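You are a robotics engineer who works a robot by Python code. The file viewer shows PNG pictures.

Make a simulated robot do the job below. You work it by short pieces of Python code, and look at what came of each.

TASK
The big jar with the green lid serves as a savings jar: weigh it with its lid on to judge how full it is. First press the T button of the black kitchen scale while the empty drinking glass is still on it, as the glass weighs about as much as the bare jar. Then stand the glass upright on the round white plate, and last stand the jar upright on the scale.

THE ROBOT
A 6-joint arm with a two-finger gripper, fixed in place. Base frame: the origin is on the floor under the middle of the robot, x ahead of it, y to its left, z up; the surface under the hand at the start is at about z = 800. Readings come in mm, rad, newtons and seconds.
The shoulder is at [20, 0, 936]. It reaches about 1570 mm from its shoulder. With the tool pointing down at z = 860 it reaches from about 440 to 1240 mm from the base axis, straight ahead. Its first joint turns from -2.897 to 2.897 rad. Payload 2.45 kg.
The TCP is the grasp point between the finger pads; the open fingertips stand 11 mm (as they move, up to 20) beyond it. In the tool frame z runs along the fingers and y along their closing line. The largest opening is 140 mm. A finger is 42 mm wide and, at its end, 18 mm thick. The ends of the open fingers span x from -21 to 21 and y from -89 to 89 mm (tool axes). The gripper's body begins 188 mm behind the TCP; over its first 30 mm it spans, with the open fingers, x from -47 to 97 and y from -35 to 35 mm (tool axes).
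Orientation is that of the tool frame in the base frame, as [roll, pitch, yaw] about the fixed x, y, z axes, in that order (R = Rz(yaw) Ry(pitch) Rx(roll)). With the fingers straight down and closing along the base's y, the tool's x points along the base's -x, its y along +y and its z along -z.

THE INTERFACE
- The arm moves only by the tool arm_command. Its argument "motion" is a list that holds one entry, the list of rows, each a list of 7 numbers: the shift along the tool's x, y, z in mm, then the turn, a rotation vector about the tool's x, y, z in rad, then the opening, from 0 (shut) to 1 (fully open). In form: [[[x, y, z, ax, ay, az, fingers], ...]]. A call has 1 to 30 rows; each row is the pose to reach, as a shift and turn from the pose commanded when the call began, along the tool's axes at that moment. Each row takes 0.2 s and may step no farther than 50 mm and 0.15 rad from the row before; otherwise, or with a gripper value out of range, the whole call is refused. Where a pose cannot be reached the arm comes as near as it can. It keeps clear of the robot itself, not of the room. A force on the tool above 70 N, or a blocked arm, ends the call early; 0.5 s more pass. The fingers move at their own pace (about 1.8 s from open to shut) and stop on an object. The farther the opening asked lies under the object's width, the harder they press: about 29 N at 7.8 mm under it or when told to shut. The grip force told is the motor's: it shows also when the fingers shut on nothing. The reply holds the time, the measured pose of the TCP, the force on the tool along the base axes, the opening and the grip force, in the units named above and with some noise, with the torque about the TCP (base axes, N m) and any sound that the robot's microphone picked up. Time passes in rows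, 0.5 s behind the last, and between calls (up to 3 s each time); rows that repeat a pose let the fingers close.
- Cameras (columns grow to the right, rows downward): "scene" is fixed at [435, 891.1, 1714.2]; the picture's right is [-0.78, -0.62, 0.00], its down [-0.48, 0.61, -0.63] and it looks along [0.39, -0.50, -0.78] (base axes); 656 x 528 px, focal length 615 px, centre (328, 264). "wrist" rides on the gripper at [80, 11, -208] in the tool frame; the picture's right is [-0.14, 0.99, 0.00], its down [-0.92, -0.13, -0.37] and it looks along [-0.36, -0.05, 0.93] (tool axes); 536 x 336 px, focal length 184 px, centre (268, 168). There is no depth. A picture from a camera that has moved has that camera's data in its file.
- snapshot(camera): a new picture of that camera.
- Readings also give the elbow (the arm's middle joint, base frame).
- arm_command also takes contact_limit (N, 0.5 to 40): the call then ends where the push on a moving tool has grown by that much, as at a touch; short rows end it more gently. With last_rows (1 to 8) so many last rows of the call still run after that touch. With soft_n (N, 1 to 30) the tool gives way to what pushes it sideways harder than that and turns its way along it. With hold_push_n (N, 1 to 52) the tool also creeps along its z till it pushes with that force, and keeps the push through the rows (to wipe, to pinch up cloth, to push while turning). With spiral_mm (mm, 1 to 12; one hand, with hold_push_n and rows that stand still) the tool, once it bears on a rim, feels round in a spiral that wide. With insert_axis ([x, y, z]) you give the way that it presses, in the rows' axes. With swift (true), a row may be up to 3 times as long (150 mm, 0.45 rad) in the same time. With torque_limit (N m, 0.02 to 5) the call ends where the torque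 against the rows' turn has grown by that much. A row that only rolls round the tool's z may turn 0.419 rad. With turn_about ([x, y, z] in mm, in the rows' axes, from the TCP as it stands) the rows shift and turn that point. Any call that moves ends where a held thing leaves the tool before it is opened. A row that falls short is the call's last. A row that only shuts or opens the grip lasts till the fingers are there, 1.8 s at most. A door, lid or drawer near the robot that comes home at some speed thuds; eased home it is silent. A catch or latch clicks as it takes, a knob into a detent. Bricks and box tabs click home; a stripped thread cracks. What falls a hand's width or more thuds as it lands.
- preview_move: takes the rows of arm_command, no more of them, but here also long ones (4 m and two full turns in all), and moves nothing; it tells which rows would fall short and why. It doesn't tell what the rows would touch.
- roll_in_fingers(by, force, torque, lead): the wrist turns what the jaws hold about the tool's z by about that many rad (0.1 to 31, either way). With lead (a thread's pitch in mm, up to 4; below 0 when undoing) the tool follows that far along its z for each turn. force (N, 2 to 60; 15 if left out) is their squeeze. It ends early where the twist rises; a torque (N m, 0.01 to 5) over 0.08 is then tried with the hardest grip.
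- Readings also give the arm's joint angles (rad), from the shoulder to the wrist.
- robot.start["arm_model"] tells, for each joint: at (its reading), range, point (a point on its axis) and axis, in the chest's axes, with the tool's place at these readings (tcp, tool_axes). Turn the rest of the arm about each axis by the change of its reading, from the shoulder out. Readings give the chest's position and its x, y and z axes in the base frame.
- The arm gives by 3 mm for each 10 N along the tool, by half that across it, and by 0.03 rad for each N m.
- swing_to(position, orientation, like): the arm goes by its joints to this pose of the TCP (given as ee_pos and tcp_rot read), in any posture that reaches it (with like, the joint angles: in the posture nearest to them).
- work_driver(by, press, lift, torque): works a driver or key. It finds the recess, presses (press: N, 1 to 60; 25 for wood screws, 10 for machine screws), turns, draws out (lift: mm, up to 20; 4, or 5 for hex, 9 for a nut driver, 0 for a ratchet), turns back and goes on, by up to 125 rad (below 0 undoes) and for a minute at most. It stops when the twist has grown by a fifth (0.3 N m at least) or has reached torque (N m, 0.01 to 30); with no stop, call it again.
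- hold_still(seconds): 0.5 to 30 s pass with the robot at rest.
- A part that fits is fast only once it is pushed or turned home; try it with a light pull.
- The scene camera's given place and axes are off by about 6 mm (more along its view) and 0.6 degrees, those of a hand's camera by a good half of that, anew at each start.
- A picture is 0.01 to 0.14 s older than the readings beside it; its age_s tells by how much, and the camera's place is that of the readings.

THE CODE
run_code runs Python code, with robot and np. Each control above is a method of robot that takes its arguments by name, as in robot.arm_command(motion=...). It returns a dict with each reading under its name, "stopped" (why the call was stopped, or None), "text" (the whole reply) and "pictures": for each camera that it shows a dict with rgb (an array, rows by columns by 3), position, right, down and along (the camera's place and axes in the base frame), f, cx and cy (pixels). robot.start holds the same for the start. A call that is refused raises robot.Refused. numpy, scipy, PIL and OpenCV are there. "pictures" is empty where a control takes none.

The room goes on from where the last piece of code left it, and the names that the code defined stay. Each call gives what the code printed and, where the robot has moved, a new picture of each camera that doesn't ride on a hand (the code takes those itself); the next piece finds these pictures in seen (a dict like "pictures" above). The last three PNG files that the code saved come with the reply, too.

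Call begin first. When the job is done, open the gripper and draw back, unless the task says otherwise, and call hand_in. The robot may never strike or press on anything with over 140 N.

Request:
begin()

```text
The code runs in /workdir/runs/start0.
time: 0.0
ee_pos: [614.1, 335.5, 1056.2]
tcp_rot: [-3.141, 0.002, -3.141]
force: [0.1, -0.3, -0.4]
torque: [-0.04, -0.02, -0.03]
width: 139.9
grip_force: 0.2
joint angles: [-0.515, 0.195, 0.0, 1.906, 0.0, 1.038, 0.515]
elbow: [178.9, 87.2, 1614.9]
chest position: [0.3, -1.2, 934.8]
chest axes: [[1.0, -0.0004, -0.0001], [0.0004, 1.0, -0.0001], [0.0001, 0.0001, 1.0]]
at 0 s; pictures: scene
```

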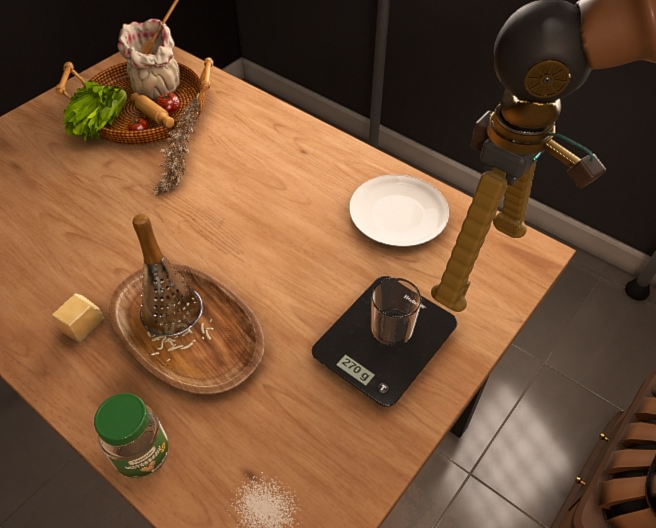

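```python
from PIL import Image
import numpy as np
print({k:v for k,v in robot.start.items() if k not in('pictures',)})
s=robot.snapshot(camera='scene'); w=robot.snapshot(camera='wrist')
def save(p,name,scale=2):
    im=Image.fromarray(p['rgb']); im=im.resize((im.width*scale,im.height*scale),Image.LANCZOS); im.save(name)
ps=s['pictures']['scene']; pw=w['pictures']['wrist']
save(ps,'s.png'); save(pw,'w.png',3)
for p in (ps,pw): print({k:v for k,v in p.items() if k!='rgb'})
```

```text
{'stopped': None, 'text': 'time: 0.0\nee_pos: [614.1, 335.5, 1056.2]\ntcp_rot: [-3.141, 0.002, -3.141]\nforce: [0.1, -0.3, -0.4]\ntorque: [-0.04, -0.02, -0.03]\nwidth: 139.9\ngrip_force: 0.2\njoint angles: [-0.515, 0.195, 0.0, 1.906, 0.0, 1.038, 0.515]\nelbow: [178.9, 87.2, 1614.9]\nchest position: [0.3, -1.2, 934.8]\nchest axes: [[1.0, -0.0004, -0.0001], [0.0004, 1.0, -0.0001], [0.0001, 0.0001, 1.0]]', 'time': 0.0, 'ee_pos': [614.1, 335.5, 1056.2], 'tcp_rot': [-3.141, 0.002, -3.141], 'force': [0.1, -0.3, -0.4], 'torque': [-0.04, -0.02, -0.03], 'width': 139.9, 'grip_force': 0.2, 'joint angles': [-0.515, 0.195, 0.0, 1.906, 0.0, 1.038, 0.515], 'elbow': [178.9, 87.2, 1614.9], 'chest position': [0.3, -1.2, 934.8], 'chest axes': [[1.0, -0.0004, -0.0001], [0.0004, 1.0, -0.0001], [0.0001, 0.0001, 1.0]], 'arm_model': {'at': [-0.51417, 0.196, 0.0, 1.90607, -0.0007, 1.03812, 0.51487], 'range': [[-2.86234, 2.86234], [-1.46608, 2.05949], [0.0, 0.0], [0.03491, 2.56563], [-2.86234, 2.86234], [-2.00713, 2.00713], [-3.00197, 3.00197]], 'point': [[19.9, 0.0, -216.9], [19.9, -0.1, 0.3], [55.5, 20.0, 206.3], [179.6, 90.1, 677.5], [333.0, 176.7, 629.9], [613.8, 335.3, 440.4], [613.9, 335.3, 370.4]], 'axis': [[0.0001, 0.0001, -1.0], [-0.4918, 0.8707, 0.0], [0.0, 0.0, 0.0], [-0.4918, 0.8707, 0.0], [0.7508, 0.4241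, -0.5065], [-0.4921, 0.8705, -0.0006], [0.0016, 0.0002, -1.0]], 'slides': [False, False, False, False, False, False, False], 'tcp': [614.3, 335.4, 120.4], 'tool_axes': [[-1.0, 0.0003, -0.0016], [0.0003, 1.0, 0.0002], [0.0016, 0.0002, -1.0]]}}
{'position': array([ 435. ,  891.1, 1714.2]), 'right': array([-0.7844, -0.6203,  0.    ]), 'down': array([-0.4809,  0.6081, -0.6316]), 'along': array([ 0.3918, -0.4954, -0.7753]), 'f': 615.0, 'cx': 328.0, 'cy': 264.0, 'age_s': 0.137}
{'position': array([ 535. ,  346.6, 1262.8]), 'right': array([ 1.383e-01,  9.904e-01, -2.000e-04]), 'down': array([ 0.9203, -0.1284,  0.3695]), 'along': array([ 0.3659, -0.0513, -0.9293]), 'f': 184.5, 'cx': 268.0, 'cy': 168.0, 'age_s': 0.121}
at 0 s; pictures: s.png, w.png
```

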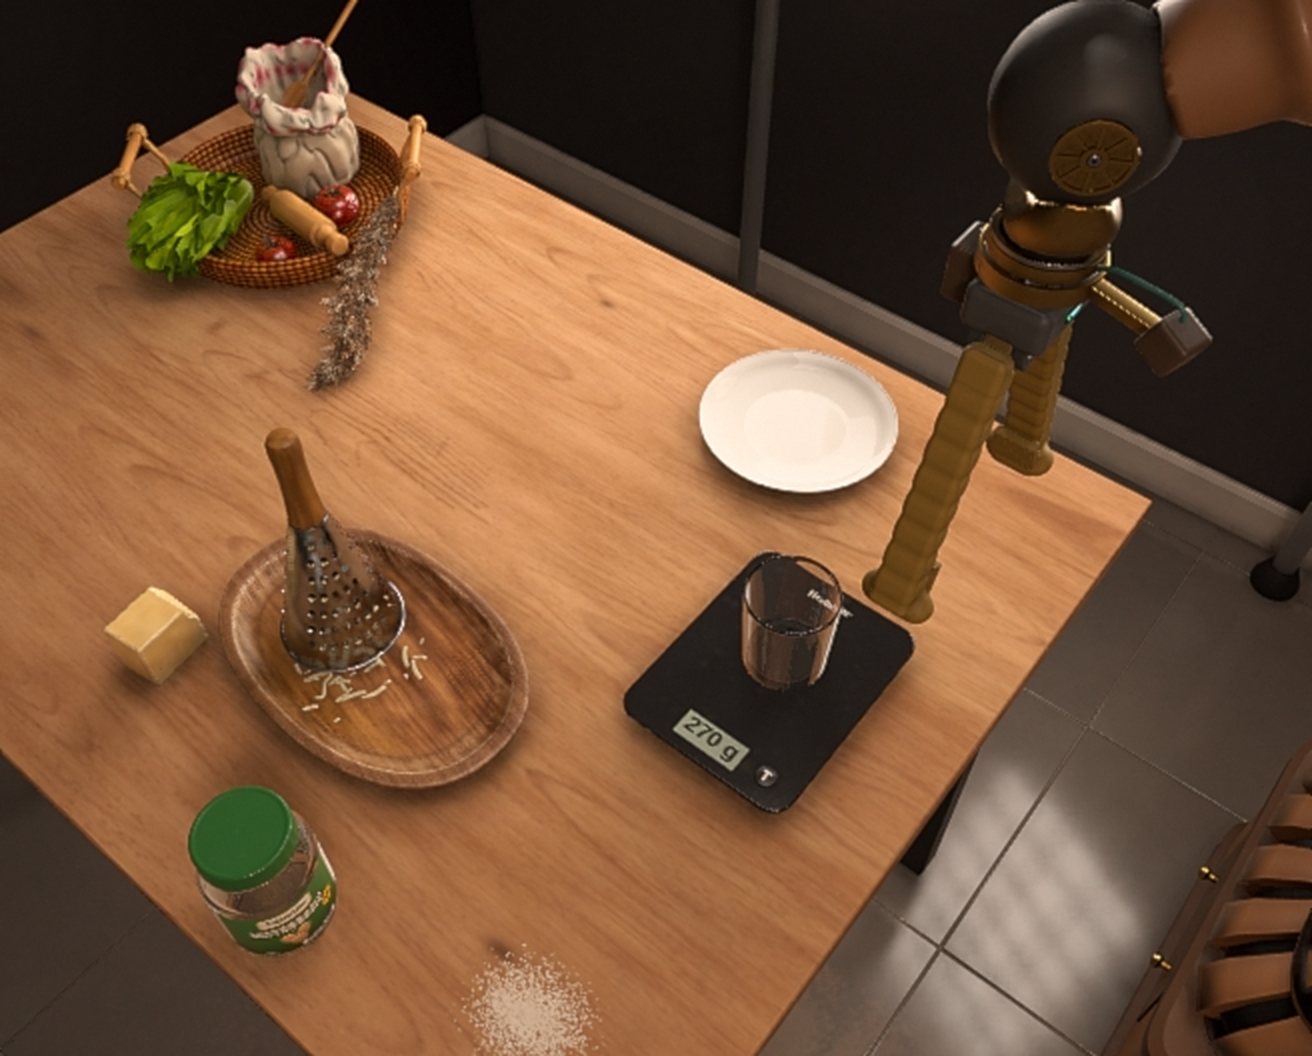

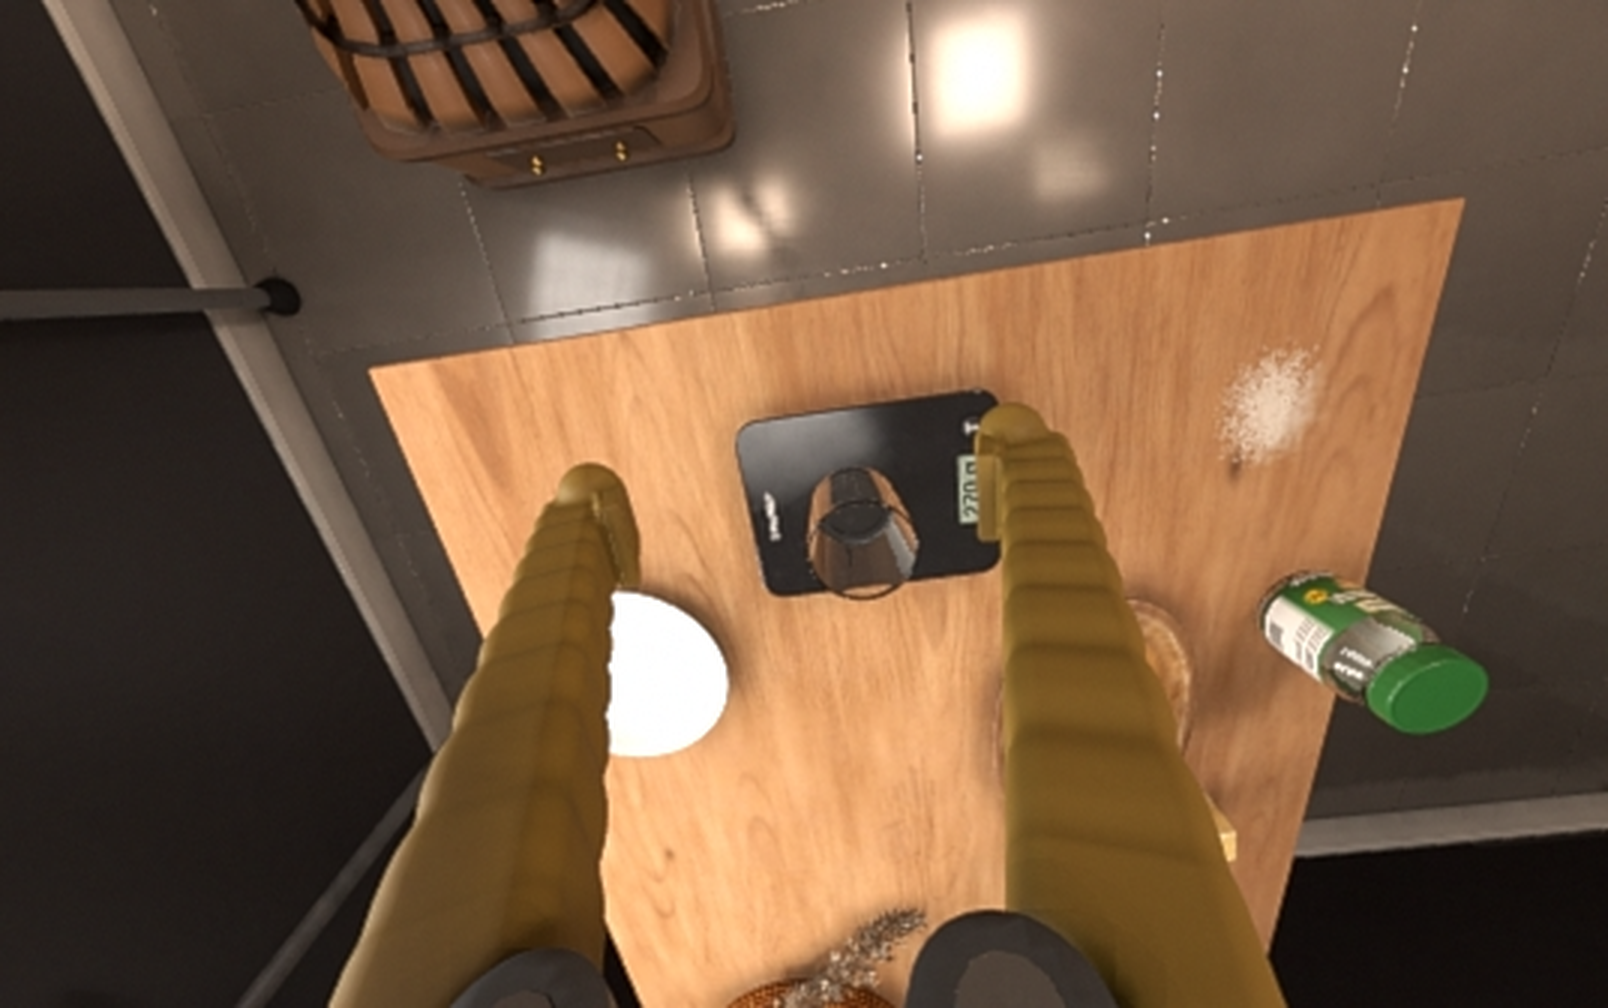

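```python
from scipy.spatial.transform import Rotation as Rot
def ray(p,u,v):
    d=np.array(p['along'])+np.array(p['right'])*(u-p['cx'])/p['f']+np.array(p['down'])*(v-p['cy'])/p['f']
    return np.array(p['position'],float),d/np.linalg.norm(d)
def onz(p,u,v,z):
    o,d=ray(p,u,v); return o+d*(z-o[2])/d[2]
def tri(*obs):
    A=np.zeros((3,3));b=np.zeros(3);rs=[]
    for p,u,v in obs:
        o,d=ray(p,u,v);M=np.eye(3)-np.outer(d,d);A+=M;b+=M@o;rs.append((o,M))
    X=np.linalg.solve(A,b)
    return X.round(1),[round(float(np.linalg.norm(M@(X-o))),1) for o,M in rs]
def proj(p,X):
    d=np.array(X,float)-p['position']; z=d@p['along']
    return np.array([p['cx']+p['f']*(d@p['right'])/z,p['cy']+p['f']*(d@p['down'])/z])
def crop(p,name,box,scale=6):
    im=Image.fromarray(p['rgb']).crop(box); im=im.resize((im.width*scale,im.height*scale),Image.BICUBIC); im.save(name)
ps0,pw0=ps,pw
print('T',tri((ps,383,388),(pw,972/3,427/3)))
print('corner',tri((ps,575,250),(pw,369/3,370/3)))
print('lid',tri((ps,121,417),(pw,1433/3,692/3)))
print('glass rim',tri((ps,396,297.5),(pw,863/3,549/3)))
print('knot',tri((ps,303,151),(pw,669/3,855/3)))
print('knot2',tri((ps,250,474),(pw,1236/3,467/3)))
print('plate',onz(ps,399,210,815))
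crop(ps,'a.png',(300,255,470,420),6)
crop(ps,'b.png',(70,370,200,500),7)
crop(pw,'c.png',(230,115,360,215),8)
```

```text
T (array([659.2, 466.9, 820.9]), [1.8, 1.8])
corner (array([546.2, -27.1, 789.8]), [5.3, 5.3])
lid (array([885.9, 777.4, 927.2]), [1.5, 1.5])
glass rim (array([712.5, 363.9, 910.6]), [0.8, 0.8])
knot (array([1129.9,  102. ,  815.1]), [3.7, 3.7])
knot2 (array([734.9, 698.9, 802.6]), [0.9, 0.9])
plate [864.04803115 116.11222548 815.        ]
at 0 s; pictures: a.png, b.png, c.png
```

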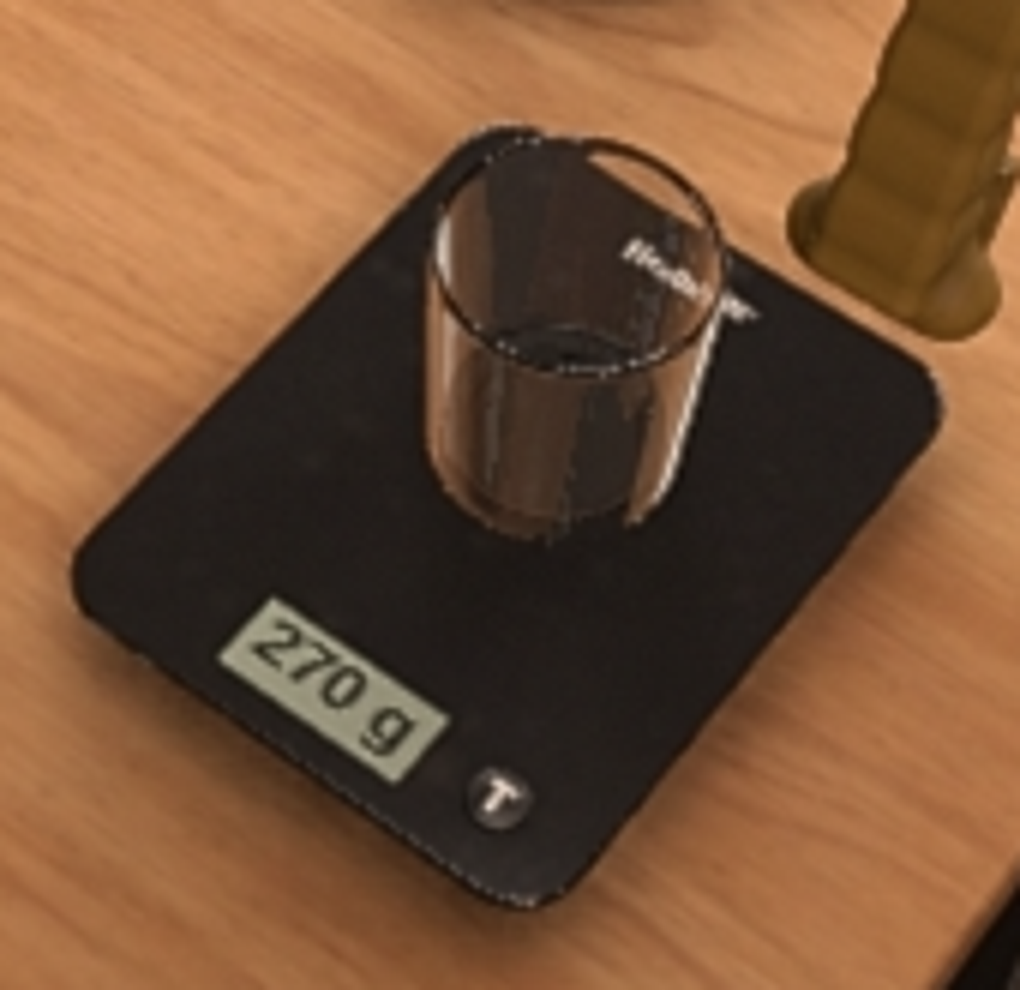

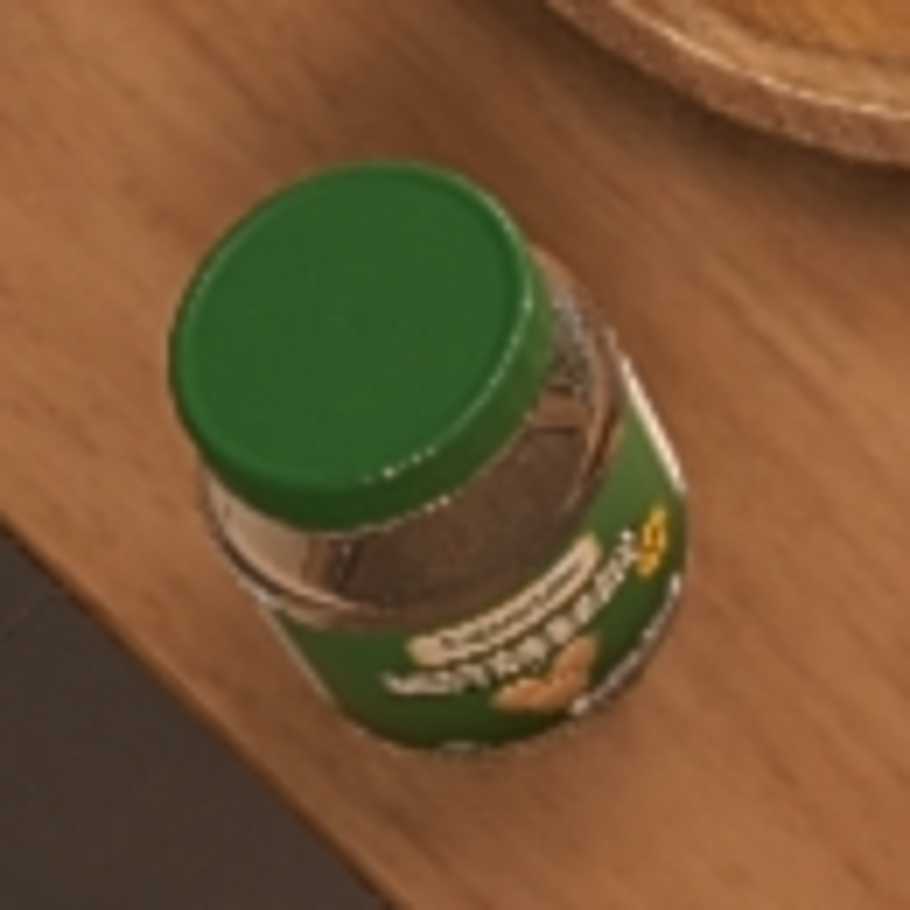

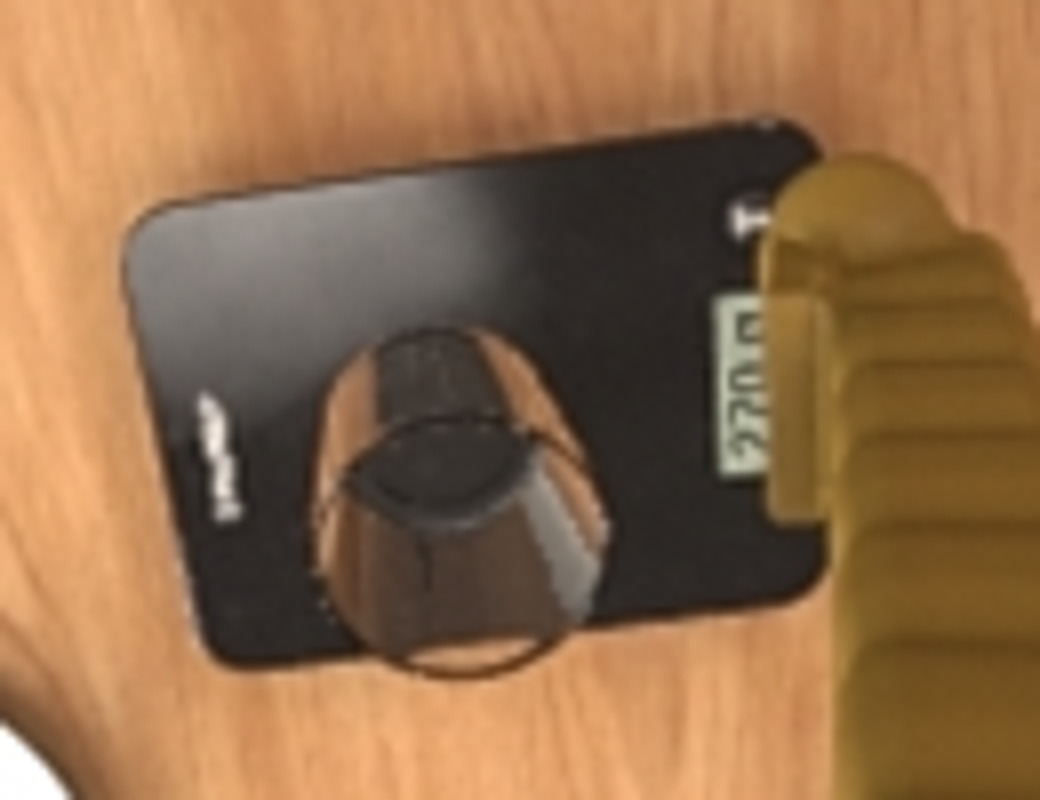

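```python
st={'r':robot.start,'g':1.0}
def Rof(r): return Rot.from_euler('xyz',r['tcp_rot']).as_matrix()
R0=np.diag([-1.,1,-1])
def Ryaw(a): return Rot.from_euler('z',a).as_matrix()@R0
cmd={'p':np.array(robot.start['ee_pos'],float),'R':Rof(robot.start)}
def brief(r):
    print('t',r['time'],'pos',r['ee_pos'],'rot',r['tcp_rot'],'F',r['force'],'T',r['torque'],'w',r['width'],'gf',r['grip_force'],'stop',r['stopped'])
    for l in r['text'].split('\n'):
        if not l.startswith(('time','ee_pos','tcp_rot','force:','torque:','width','grip_force','joint','elbow','chest')): print('   ',l)
def rows_to(p,R,g,step=35,astep=0.1,hold=0):
    p=np.array(p,float); d=cmd['R'].T@(p-cmd['p']); rv=Rot.from_matrix(cmd['R'].T@R).as_rotvec()
    n=int(max(1,np.ceil(np.linalg.norm(d)/step),np.ceil(np.linalg.norm(rv)/astep)))
    rows=[[*(d*i/n),*(rv*i/n),g] for i in range(1,n+1)]
    rows+= [rows[-1]]*hold
    return [[float(x) for x in r] for r in rows]
def go(p=None,R=None,g=None,step=35,astep=0.1,hold=0,quiet=False,**kw):
    p=cmd['p'].copy() if p is None else np.array(p,float); R=cmd['R'] if R is None else R
    g=st['g'] if g is None else g
    rows=rows_to(p,R,g,step,astep,hold)
    assert len(rows)<=30,len(rows)
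    r=robot.arm_command(motion=[rows],**kw)
    st['r']=r; st['g']=g
    if r['stopped']:
        cmd['p']=np.array(r['ee_pos'],float); cmd['R']=Rof(r)
    else:
        cmd['p']=p; cmd['R']=R
    if not quiet: brief(r)
    return r
def wr(): return robot.snapshot(camera='wrist')['pictures']['wrist']
def sc(): return robot.snapshot(camera='scene')['pictures']['scene']
r=go([659,467,1000],R0,hold=2)
w1=wr(); s1=sc(); save(w1,'w1.png',3)
r=go([659,467,940],R0,hold=2)
w2=wr(); s2=sc(); save(w2,'w2.png',3)
```

```text
t 1.6 pos [659.3, 467.7, 999.2] rot [-3.137, 0.0, 3.141] F [-0.3, 0.2, -0.7] T [0.02, 0.02, 0.02] w 139.9 gf 0.1 stop None
    mean force: [0.5, 0.84, -0.57]
t 2.5 pos [658.5, 468.2, 939.4] rot [-3.141, 0.0, -3.141] F [-0.6, 0.3, -0.4] T [-0.01, -0.02, 0.03] w 139.9 gf 0.1 stop None
    mean force: [0.31, -0.05, -0.36]
at 3 s; pictures: scene, w1.png, w2.png
```

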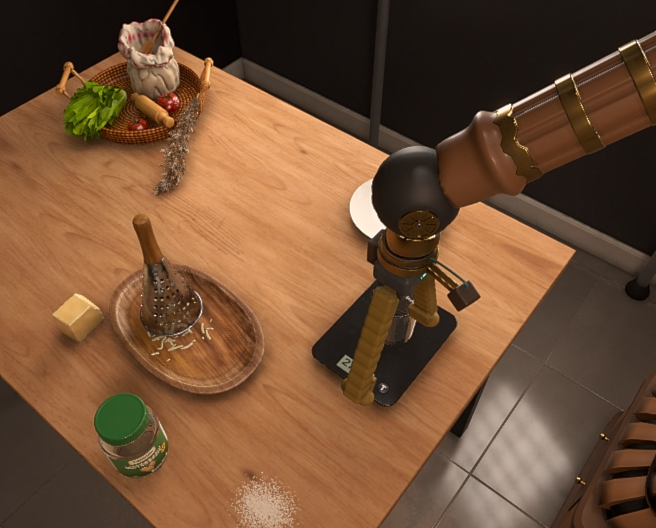

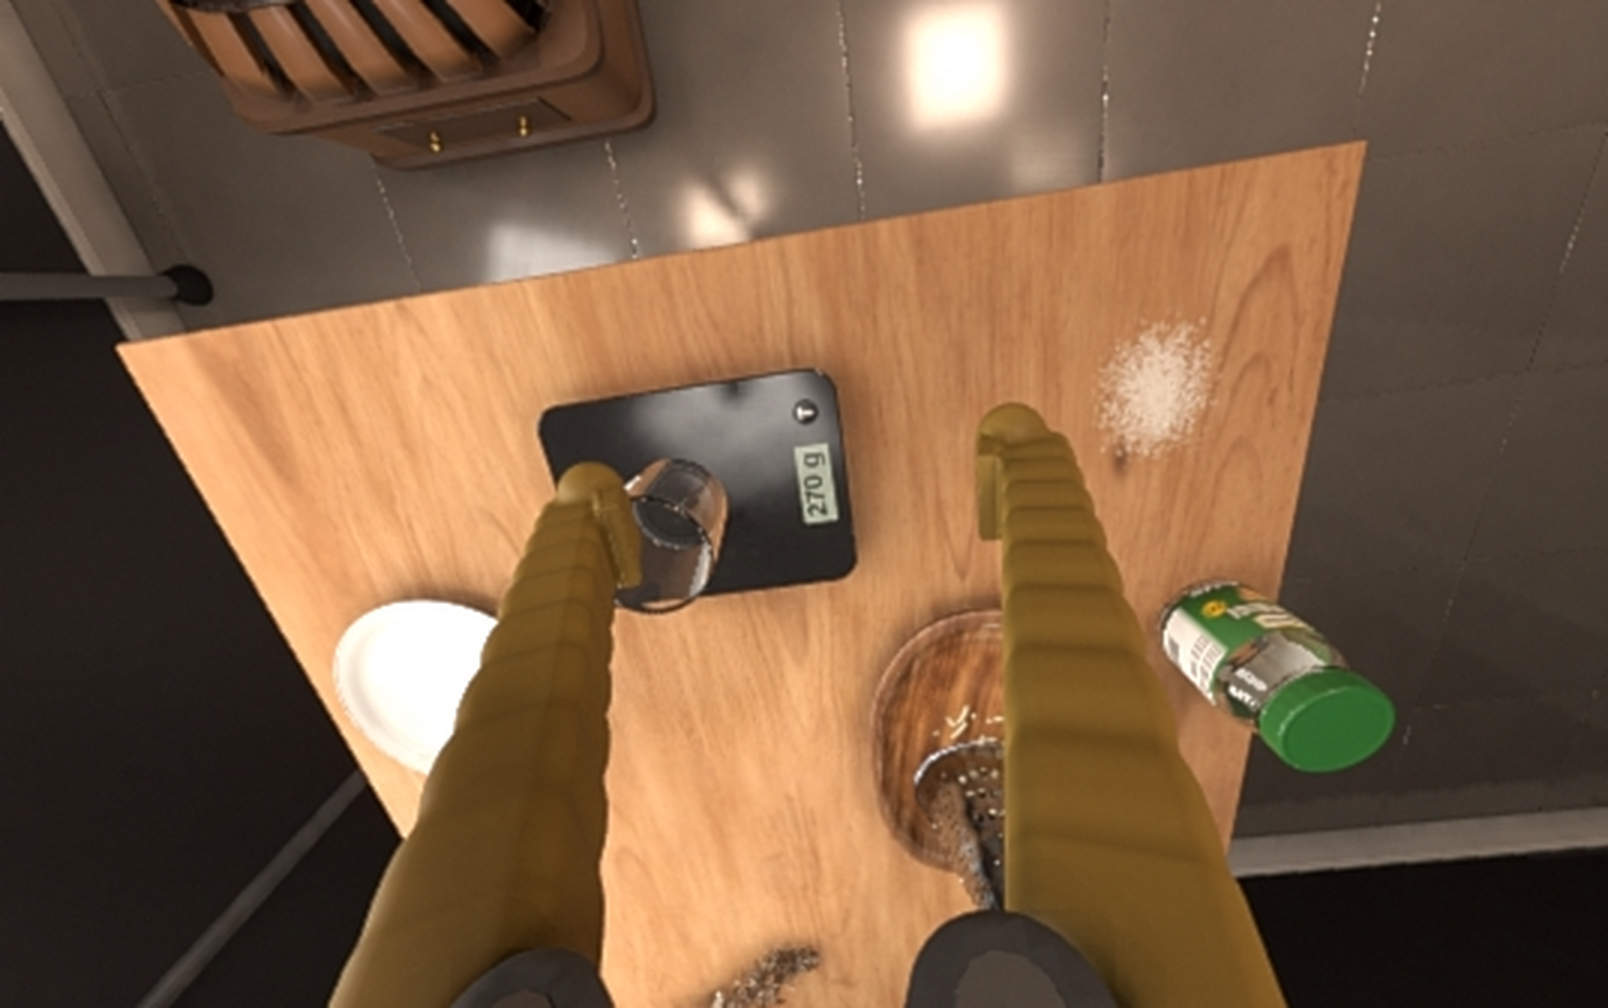

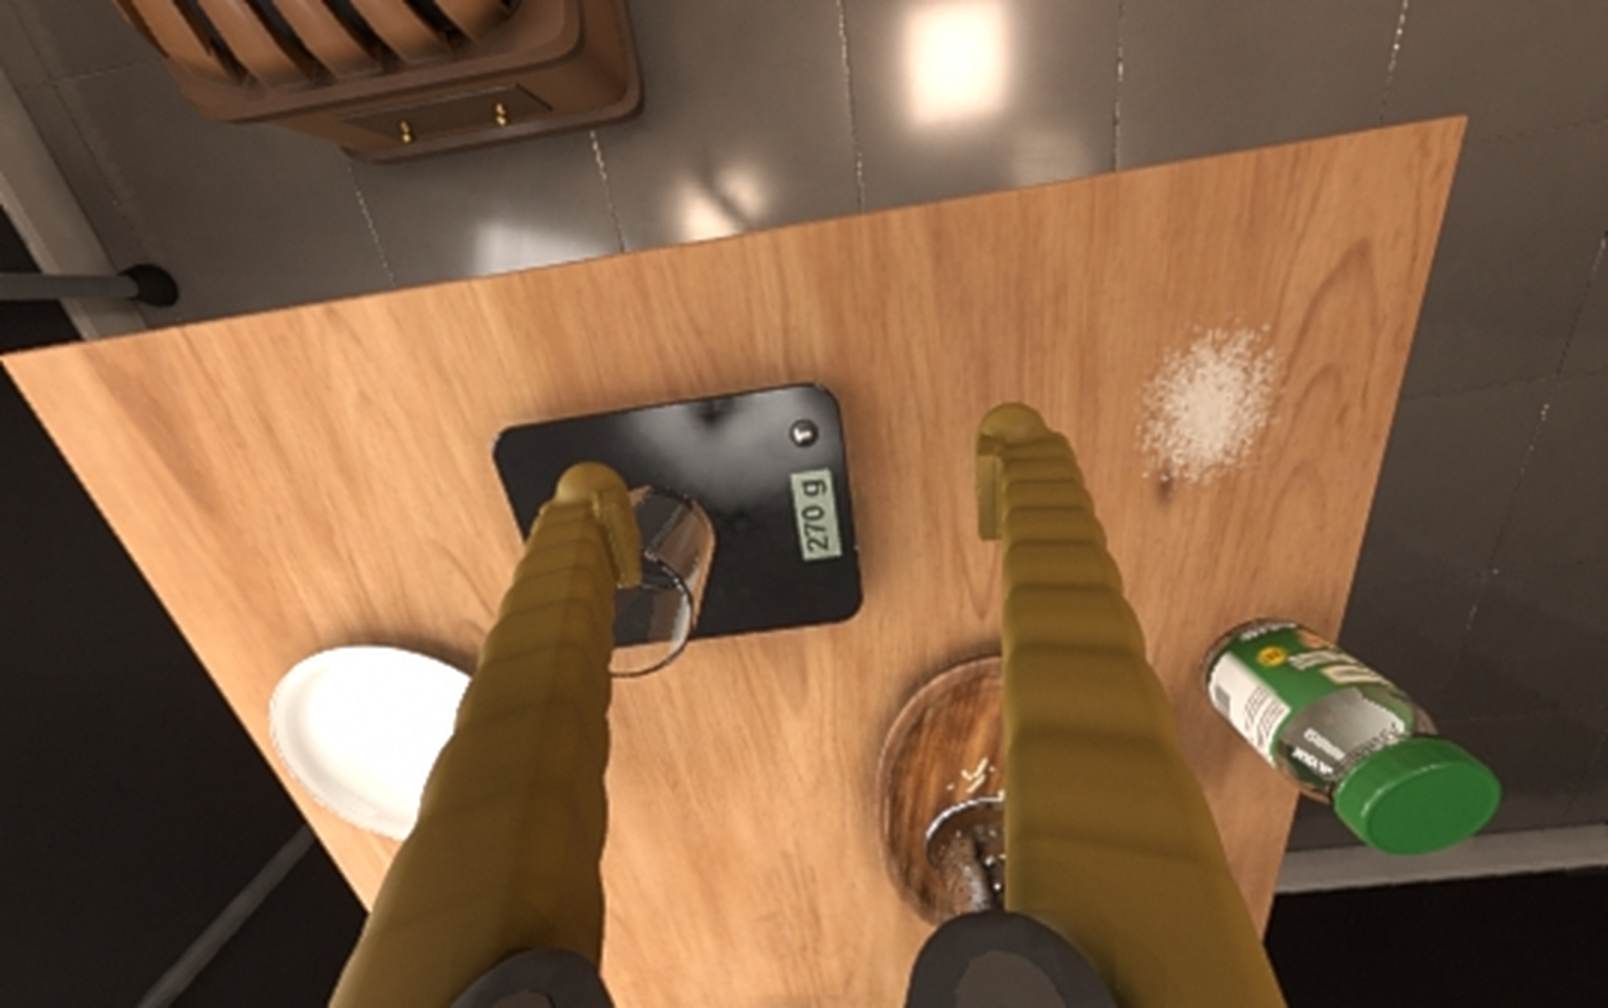

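```python
views=[(pw0,robot.start)]
go([659,467,980],R0)
r=go([690,440,980],Ryaw(np.pi/2),hold=2,astep=0.12); w3=wr(); r3=r; save(w3,'w3.png',3); print(r['joint angles'])
r=go([690,440,980],Ryaw(0),astep=0.12,quiet=True)
r=go([690,440,980],Ryaw(-np.pi/2),hold=2,astep=0.12); w4=wr(); r4=r; save(w4,'w4.png',3); print(r['joint angles'])
```

```text
t 3.3 pos [658.5, 466.4, 979.6] rot [-3.141, 0.002, -3.141] F [0.0, -0.2, -0.9] T [0.0, -0.02, 0.01] w 139.9 gf 0.1 stop None
t 6.6 pos [691.6, 440.8, 980.3] rot [3.135, 0.001, -1.574] F [0.0, -0.7, 0.0] T [-0.01, 0.01, 0.01] w 139.9 gf 0.1 stop None
    mean force: [0.17, -0.2, 0.13]
[-0.579, 0.401, 0.0, 1.751, 0.005, 0.995, -0.995]
t 13.2 pos [690.0, 440.3, 980.5] rot [3.141, -0.001, 1.567] F [0.2, -0.5, -0.1] T [0.03, 0.03, 0.0] w 139.9 gf 0.1 stop None
    mean force: [0.04, 0.32, -0.15]
[-0.579, 0.4, 0.0, 1.756, 0.003, 0.986, 2.152]
at 13 s; pictures: scene, w3.png, w4.png
```

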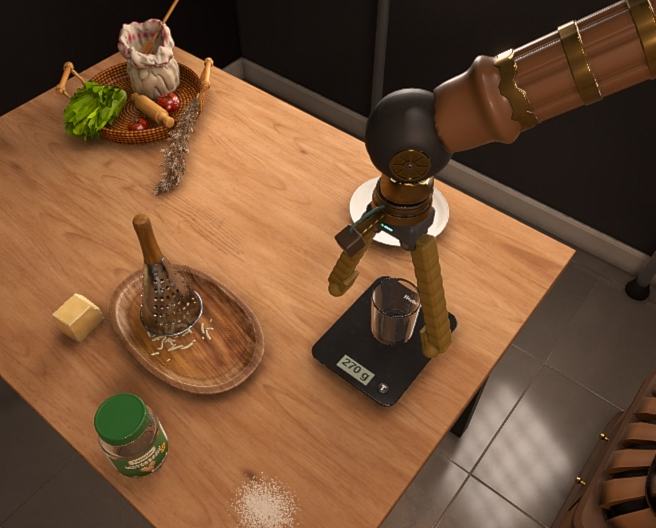

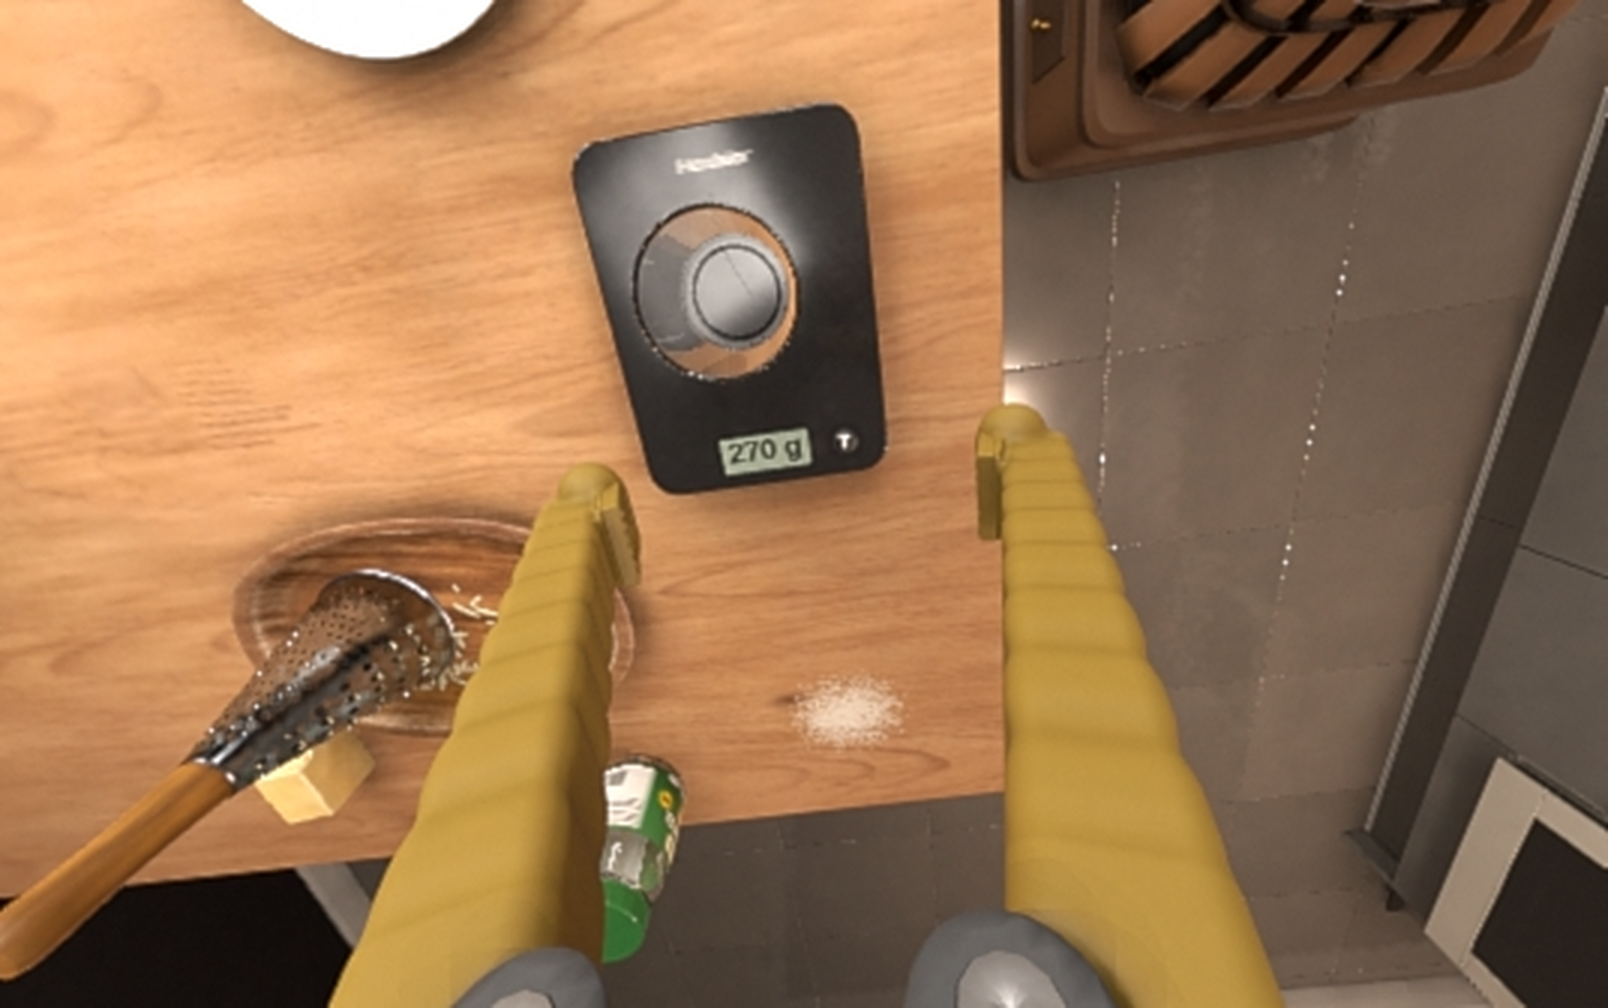

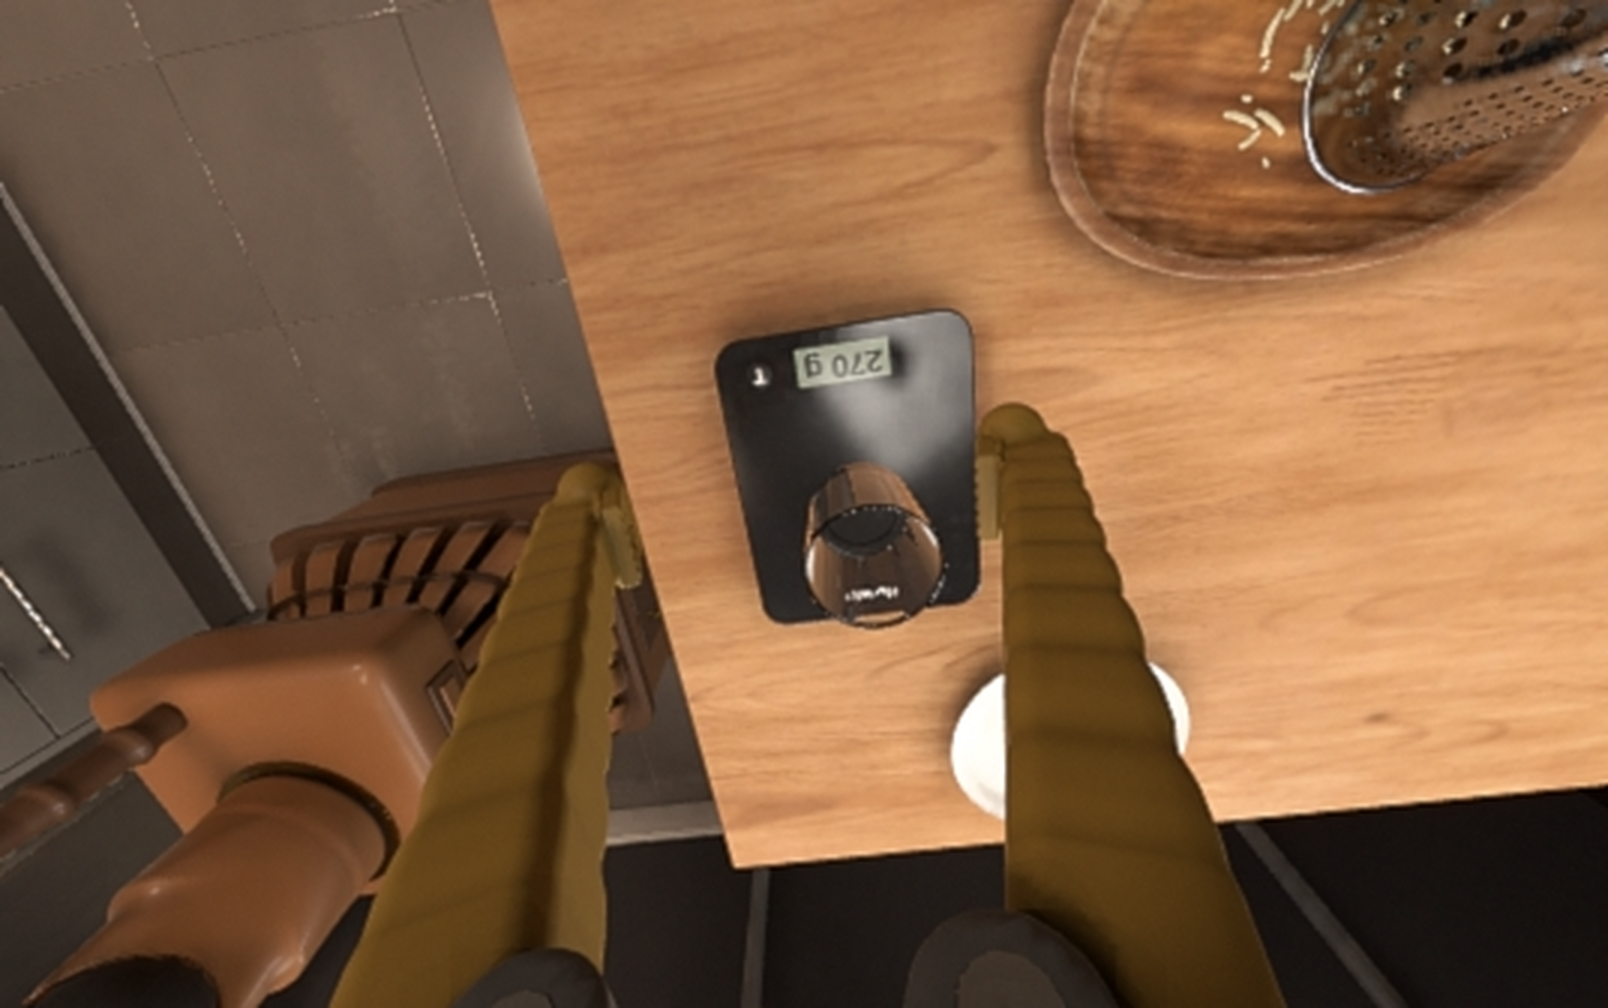

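```python
from scipy.optimize import least_squares
W={'w0':pw0,'w1':w1,'w2':w2,'w3':w3,'w4':w4}
def sa(u,v): return (u/6+300,v/6+255)
obs={
'T':{'s':sa(500,797),'w1':(805,411),'w2':(804,433),'w3':(845,441),'w4':(760,376)},
'A':{'s':sa(273,598),'w1':(805,524),'w2':(803,561),'w3':(719,437),'w4':(891,376)},
'B':{'s':sa(450,714),'w1':(795,447),'w2':(790,474),'w3':(807,428),'w4':(799,388)},
'C':{'s':sa(400,784),'w1':(827,444),'w2':(830,469),'w3':(812,464),'w4':(794,349)},
'D':{'s':sa(219,658),'w1':(837,520),'w2':(841,557),'w3':(725,475),'w4':(888,336)},
'c1':{'s':(575.3,250),'w0':(369,370),'w1':(116,346),'w4':(735,868)},
'c2':{'w0':(1464,198),'w1':(1366,141),'w2':(1467,115)},
'k2':{'s':(250,474),'w0':(1236,467),'w1':(1119,461),'w2':(1165,487),'w3':(788,699)},
'k1':{'s':(303,151),'w0':(669,855),'w4':(1378,718)},
}
def adj(p,x):
    M=np.array([p['right'],p['down'],p['along']]).T
    M2=M@Rot.from_rotvec(x[3:6]).as_matrix()
    q=dict(p); q['position']=np.array(p['position'])+M@x[:3]; q['right'],q['down'],q['along']=M2.T
    return q
names=list(obs)
def getobs(n): return [((ps0 if c=='s' else W[c]),*(uv if c=='s' else np.array(uv)/3)) for c,uv in obs[n].items()]
X0=np.concatenate([np.zeros(12)]+[tri(*getobs(n))[0] for n in names])
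def res(x):
    cams={c:adj(p,x[:6]) for c,p in W.items()}; cams['s']=adj(ps0,x[6:12]); out=[]
    for i,n in enumerate(names):
        P=x[12+3*i:15+3*i]
        for c,uv in obs[n].items():
            uv=np.array(uv)/(1 if c=='s' else 3); out+=list((proj(cams[c],P)-uv)/0.5)
    out+=list(x[:3]/2.5)+list(x[3:6]/0.005)+list(x[6:9]/5)+list(x[9:12]/0.008)
    z=lambda n:x[14+3*names.index(n)]
    out+=[(z(n)-z('k2'))/1 for n in('c1','c2','k1')]+[(z(n)-z('A'))/0.3 for n in 'BCD']
    return np.array(out)
sol=least_squares(res,X0,x_scale='jac'); x=sol.x
print(x[:12].round(4), np.sqrt(np.mean(sol.fun**2)))
for i,n in enumerate(names): print(n,x[12+3*i:15+3*i].round(1),X0[12+3*i:15+3*i])
xw,xs=x[:6].copy(),x[6:12].copy()
crop(w3,'a.png',(180,25,310,175),7); crop(w4,'b.png',(230,95,340,220),8); crop(w2,'c.png',(385,195,515,295),8)
```

```text
[ 3.0213e+00  1.4722e+00  3.2810e-01  6.0000e-04 -7.4000e-03  6.9000e-03
 -4.2080e+00 -1.6416e+00  2.4712e+00 -1.5000e-03 -3.4000e-03 -3.3000e-03] 0.9154709652811938
T [664.8 467.2 814. ] [663.  466.2 812.9]
A [751.8 453.8 812.3] [750.2 453.2 811.8]
B [690.1 454.8 812.3] [688.1 454.2 813.1]
C [690.  480.3 812.3] [688.  479.5 813.5]
D [752.2 479.6 812.3] [749.7 479.3 814.9]
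c1 [549.2 -20.  796.1] [548.5 -31.8 785.8]
c2 [549.9 841.3 796.1] [544.6 846.  791.3]
k2 [742.3 701.1 796. ] [737.8 699.4 798.4]
k1 [1153.5   88.1  795.9] [1138.6  100.   809.1]
at 13 s; pictures: a.png, b.png, c.png
```

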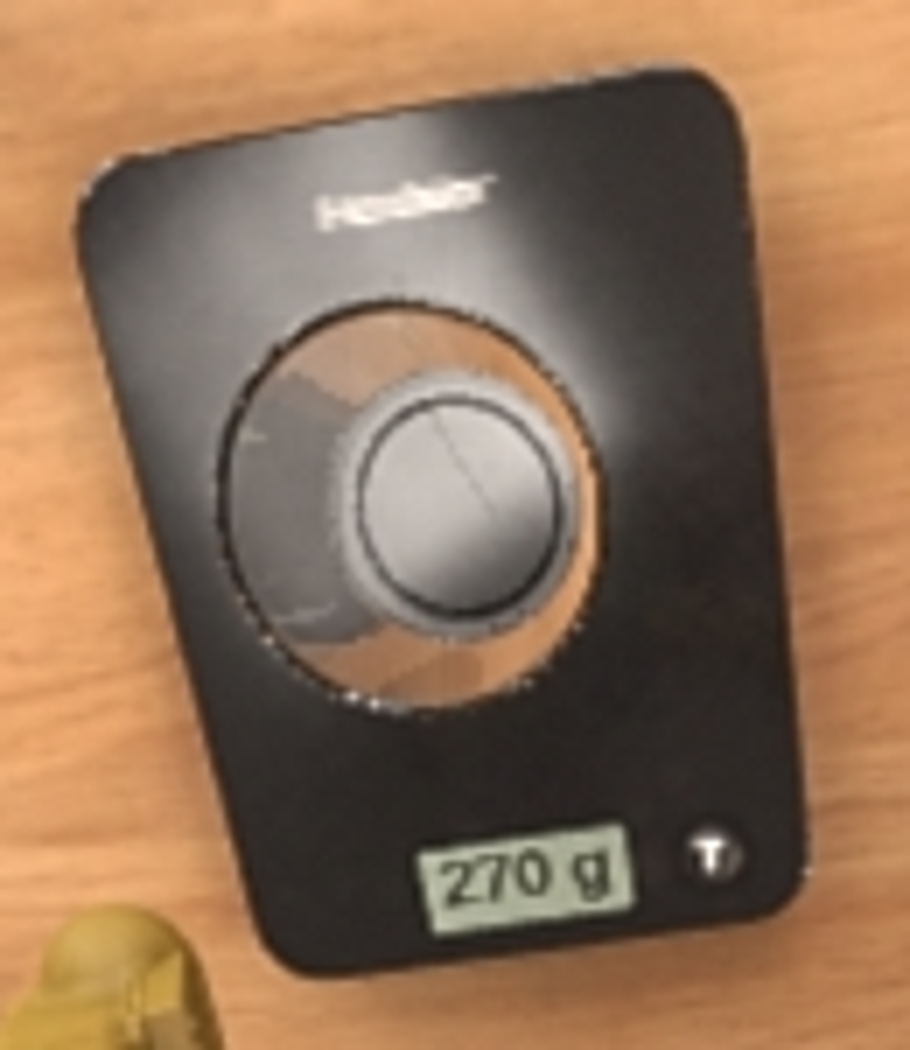

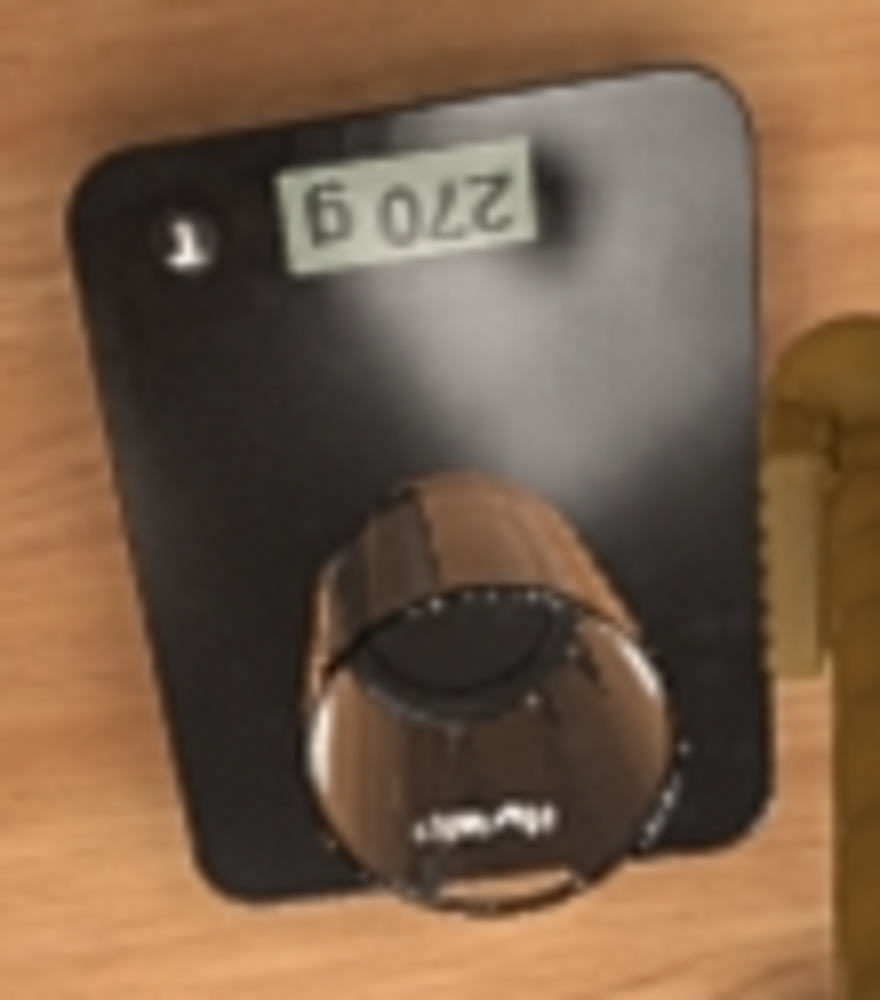

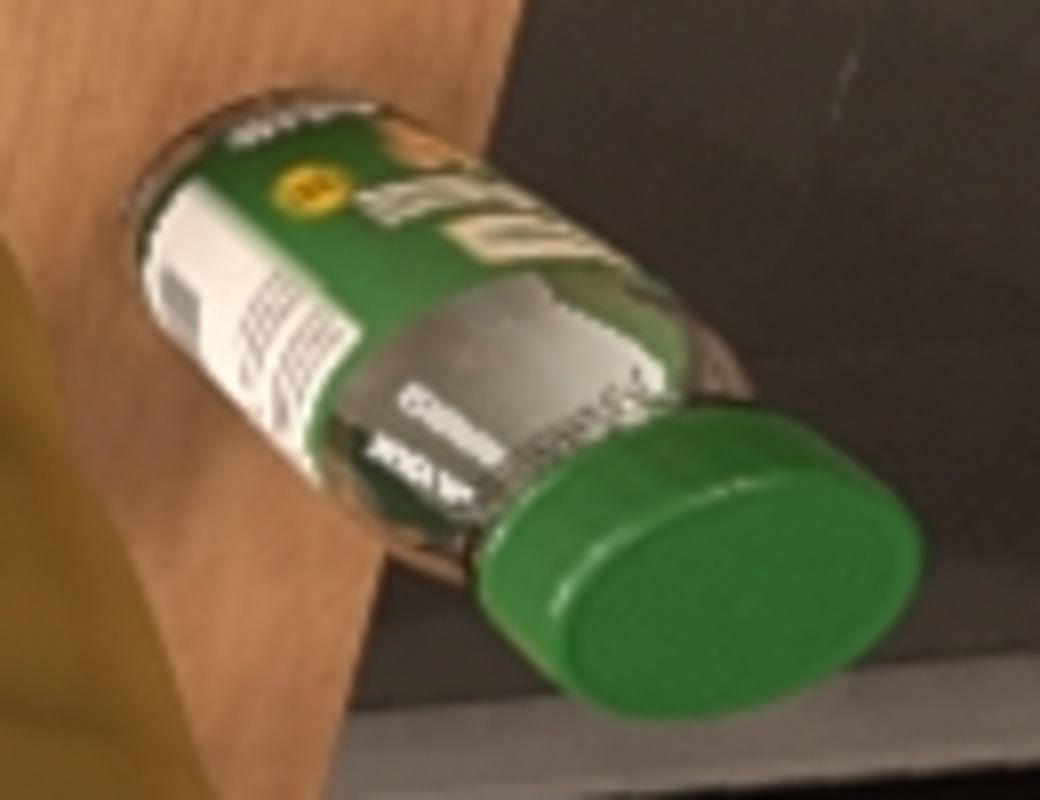

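```python
AW=lambda p:adj(p,xw); AS=lambda p:adj(p,xs)
def fitcircle(sets,x0):
    def f(x):
        out=[]
        for p,pts in sets:
            for u,v in pts:
                P=onz(p,u,v,x[2]); out.append(np.hypot(P[0]-x[0],P[1]-x[1])-x[3])
        return out
    s=least_squares(f,x0); return s.x.round(1),np.round(s.fun,1)
def cp(pts,box,k): return [(u/k+box[0],v/k+box[1]) for u,v in pts]
glass=fitcircle([(AW(w3),cp([(216,500),(400,296),(607,510),(420,716),(270,350),(550,370),(275,650),(560,650)],(180,25),7)),
 (AW(w4),cp([(305,740),(480,585),(685,750),(495,915),(370,870),(630,860),(365,630),(620,625)],(230,95),8)),
 (AS(ps0),cp([(431,250),(570,135),(727,260),(590,376),(480,160),(690,185),(470,330),(690,340)],(300,255),6))],[712,364,910,38])
print('glass',glass)
lid=fitcircle([(AS(ps0),cp([(170,360),(380,160),(533,270),(310,490),(240,220),(480,195),(460,420),(205,445)],(70,370),7)),
 (AW(w2),cp([(558,620),(760,475),(922,550),(680,720),(610,530),(880,485),(850,650),(590,695)],(385,195),8))],[886,777,927,35])
print('lid',lid)
plate=fitcircle([(AS(ps0),[(349.5,210),(400,174.5),(449.3,212),(402,246),(365,183),(436,186),(365,236),(436,236)]),
 (AW(w2),[(270/3,718/3),(360/3,645/3),(440/3,658/3),(310/3,795/3),(390/3,837/3)]),(AW(w3),[(380/3,59/3),(245/3,2/3),(492/3,2/3)])],[864,116,815,90])
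print('plate',plate)
print('scale corners',[onz(AW(w3),*cp([q],(180,25),7)[0],813).round(0) for q in [(60,170),(735,55),(812,915),(275,985)]])
r=go([665,467,960],Ryaw(0),g=0,astep=0.12,hold=2)
w5=wr(); s5=sc(); save(w5,'w.png',3); crop(s5,'a.png',(320,250,470,420),6)
```

```text
glass (array([720.8, 361.7, 903. ,  40.3]), array([ 0.2,  0.3, -0.2,  0.1,  0.6, -0.4,  0.5, -0.4,  1.5, -0.6,  0.2,
        1. , -0.3,  0.5,  0.8, -1.5,  0. , -0.4, -0.6,  0.4, -0.1, -1.3,
        0.2, -0.4]))
lid (array([895.1, 780.2, 925.9,  34.7]), array([-0.1,  0.2,  0.8, -0. , -0.3, -0.9, -2. , -0.5, -0.9, -0.3,  0.9,
        1.5,  2.4,  0.4, -0.4, -0.9]))
plate (array([876.6, 112. , 809.3, 102.4]), array([-0.4, -1.8, -0.9, -0. , -2.4,  2.2,  3.2, -1. , -0.3,  0.2,  1.7,
        0.9,  1.5, -0.9,  0.8, -2.8]))
scale corners [array([804., 269., 813.]), array([636., 270., 813.]), array([637., 490., 813.]), array([804., 488., 813.])]
t 16.7 pos [666.5, 466.9, 960.6] rot [3.141, 0.0, 3.141] F [-0.3, 1.2, 0.2] T [-0.04, -0.01, 0.0] w 0.0 gf 27.3 stop None
    mean force: [-0.19, -0.14, -0.07]
at 17 s; pictures: scene, w.png, a.png
```

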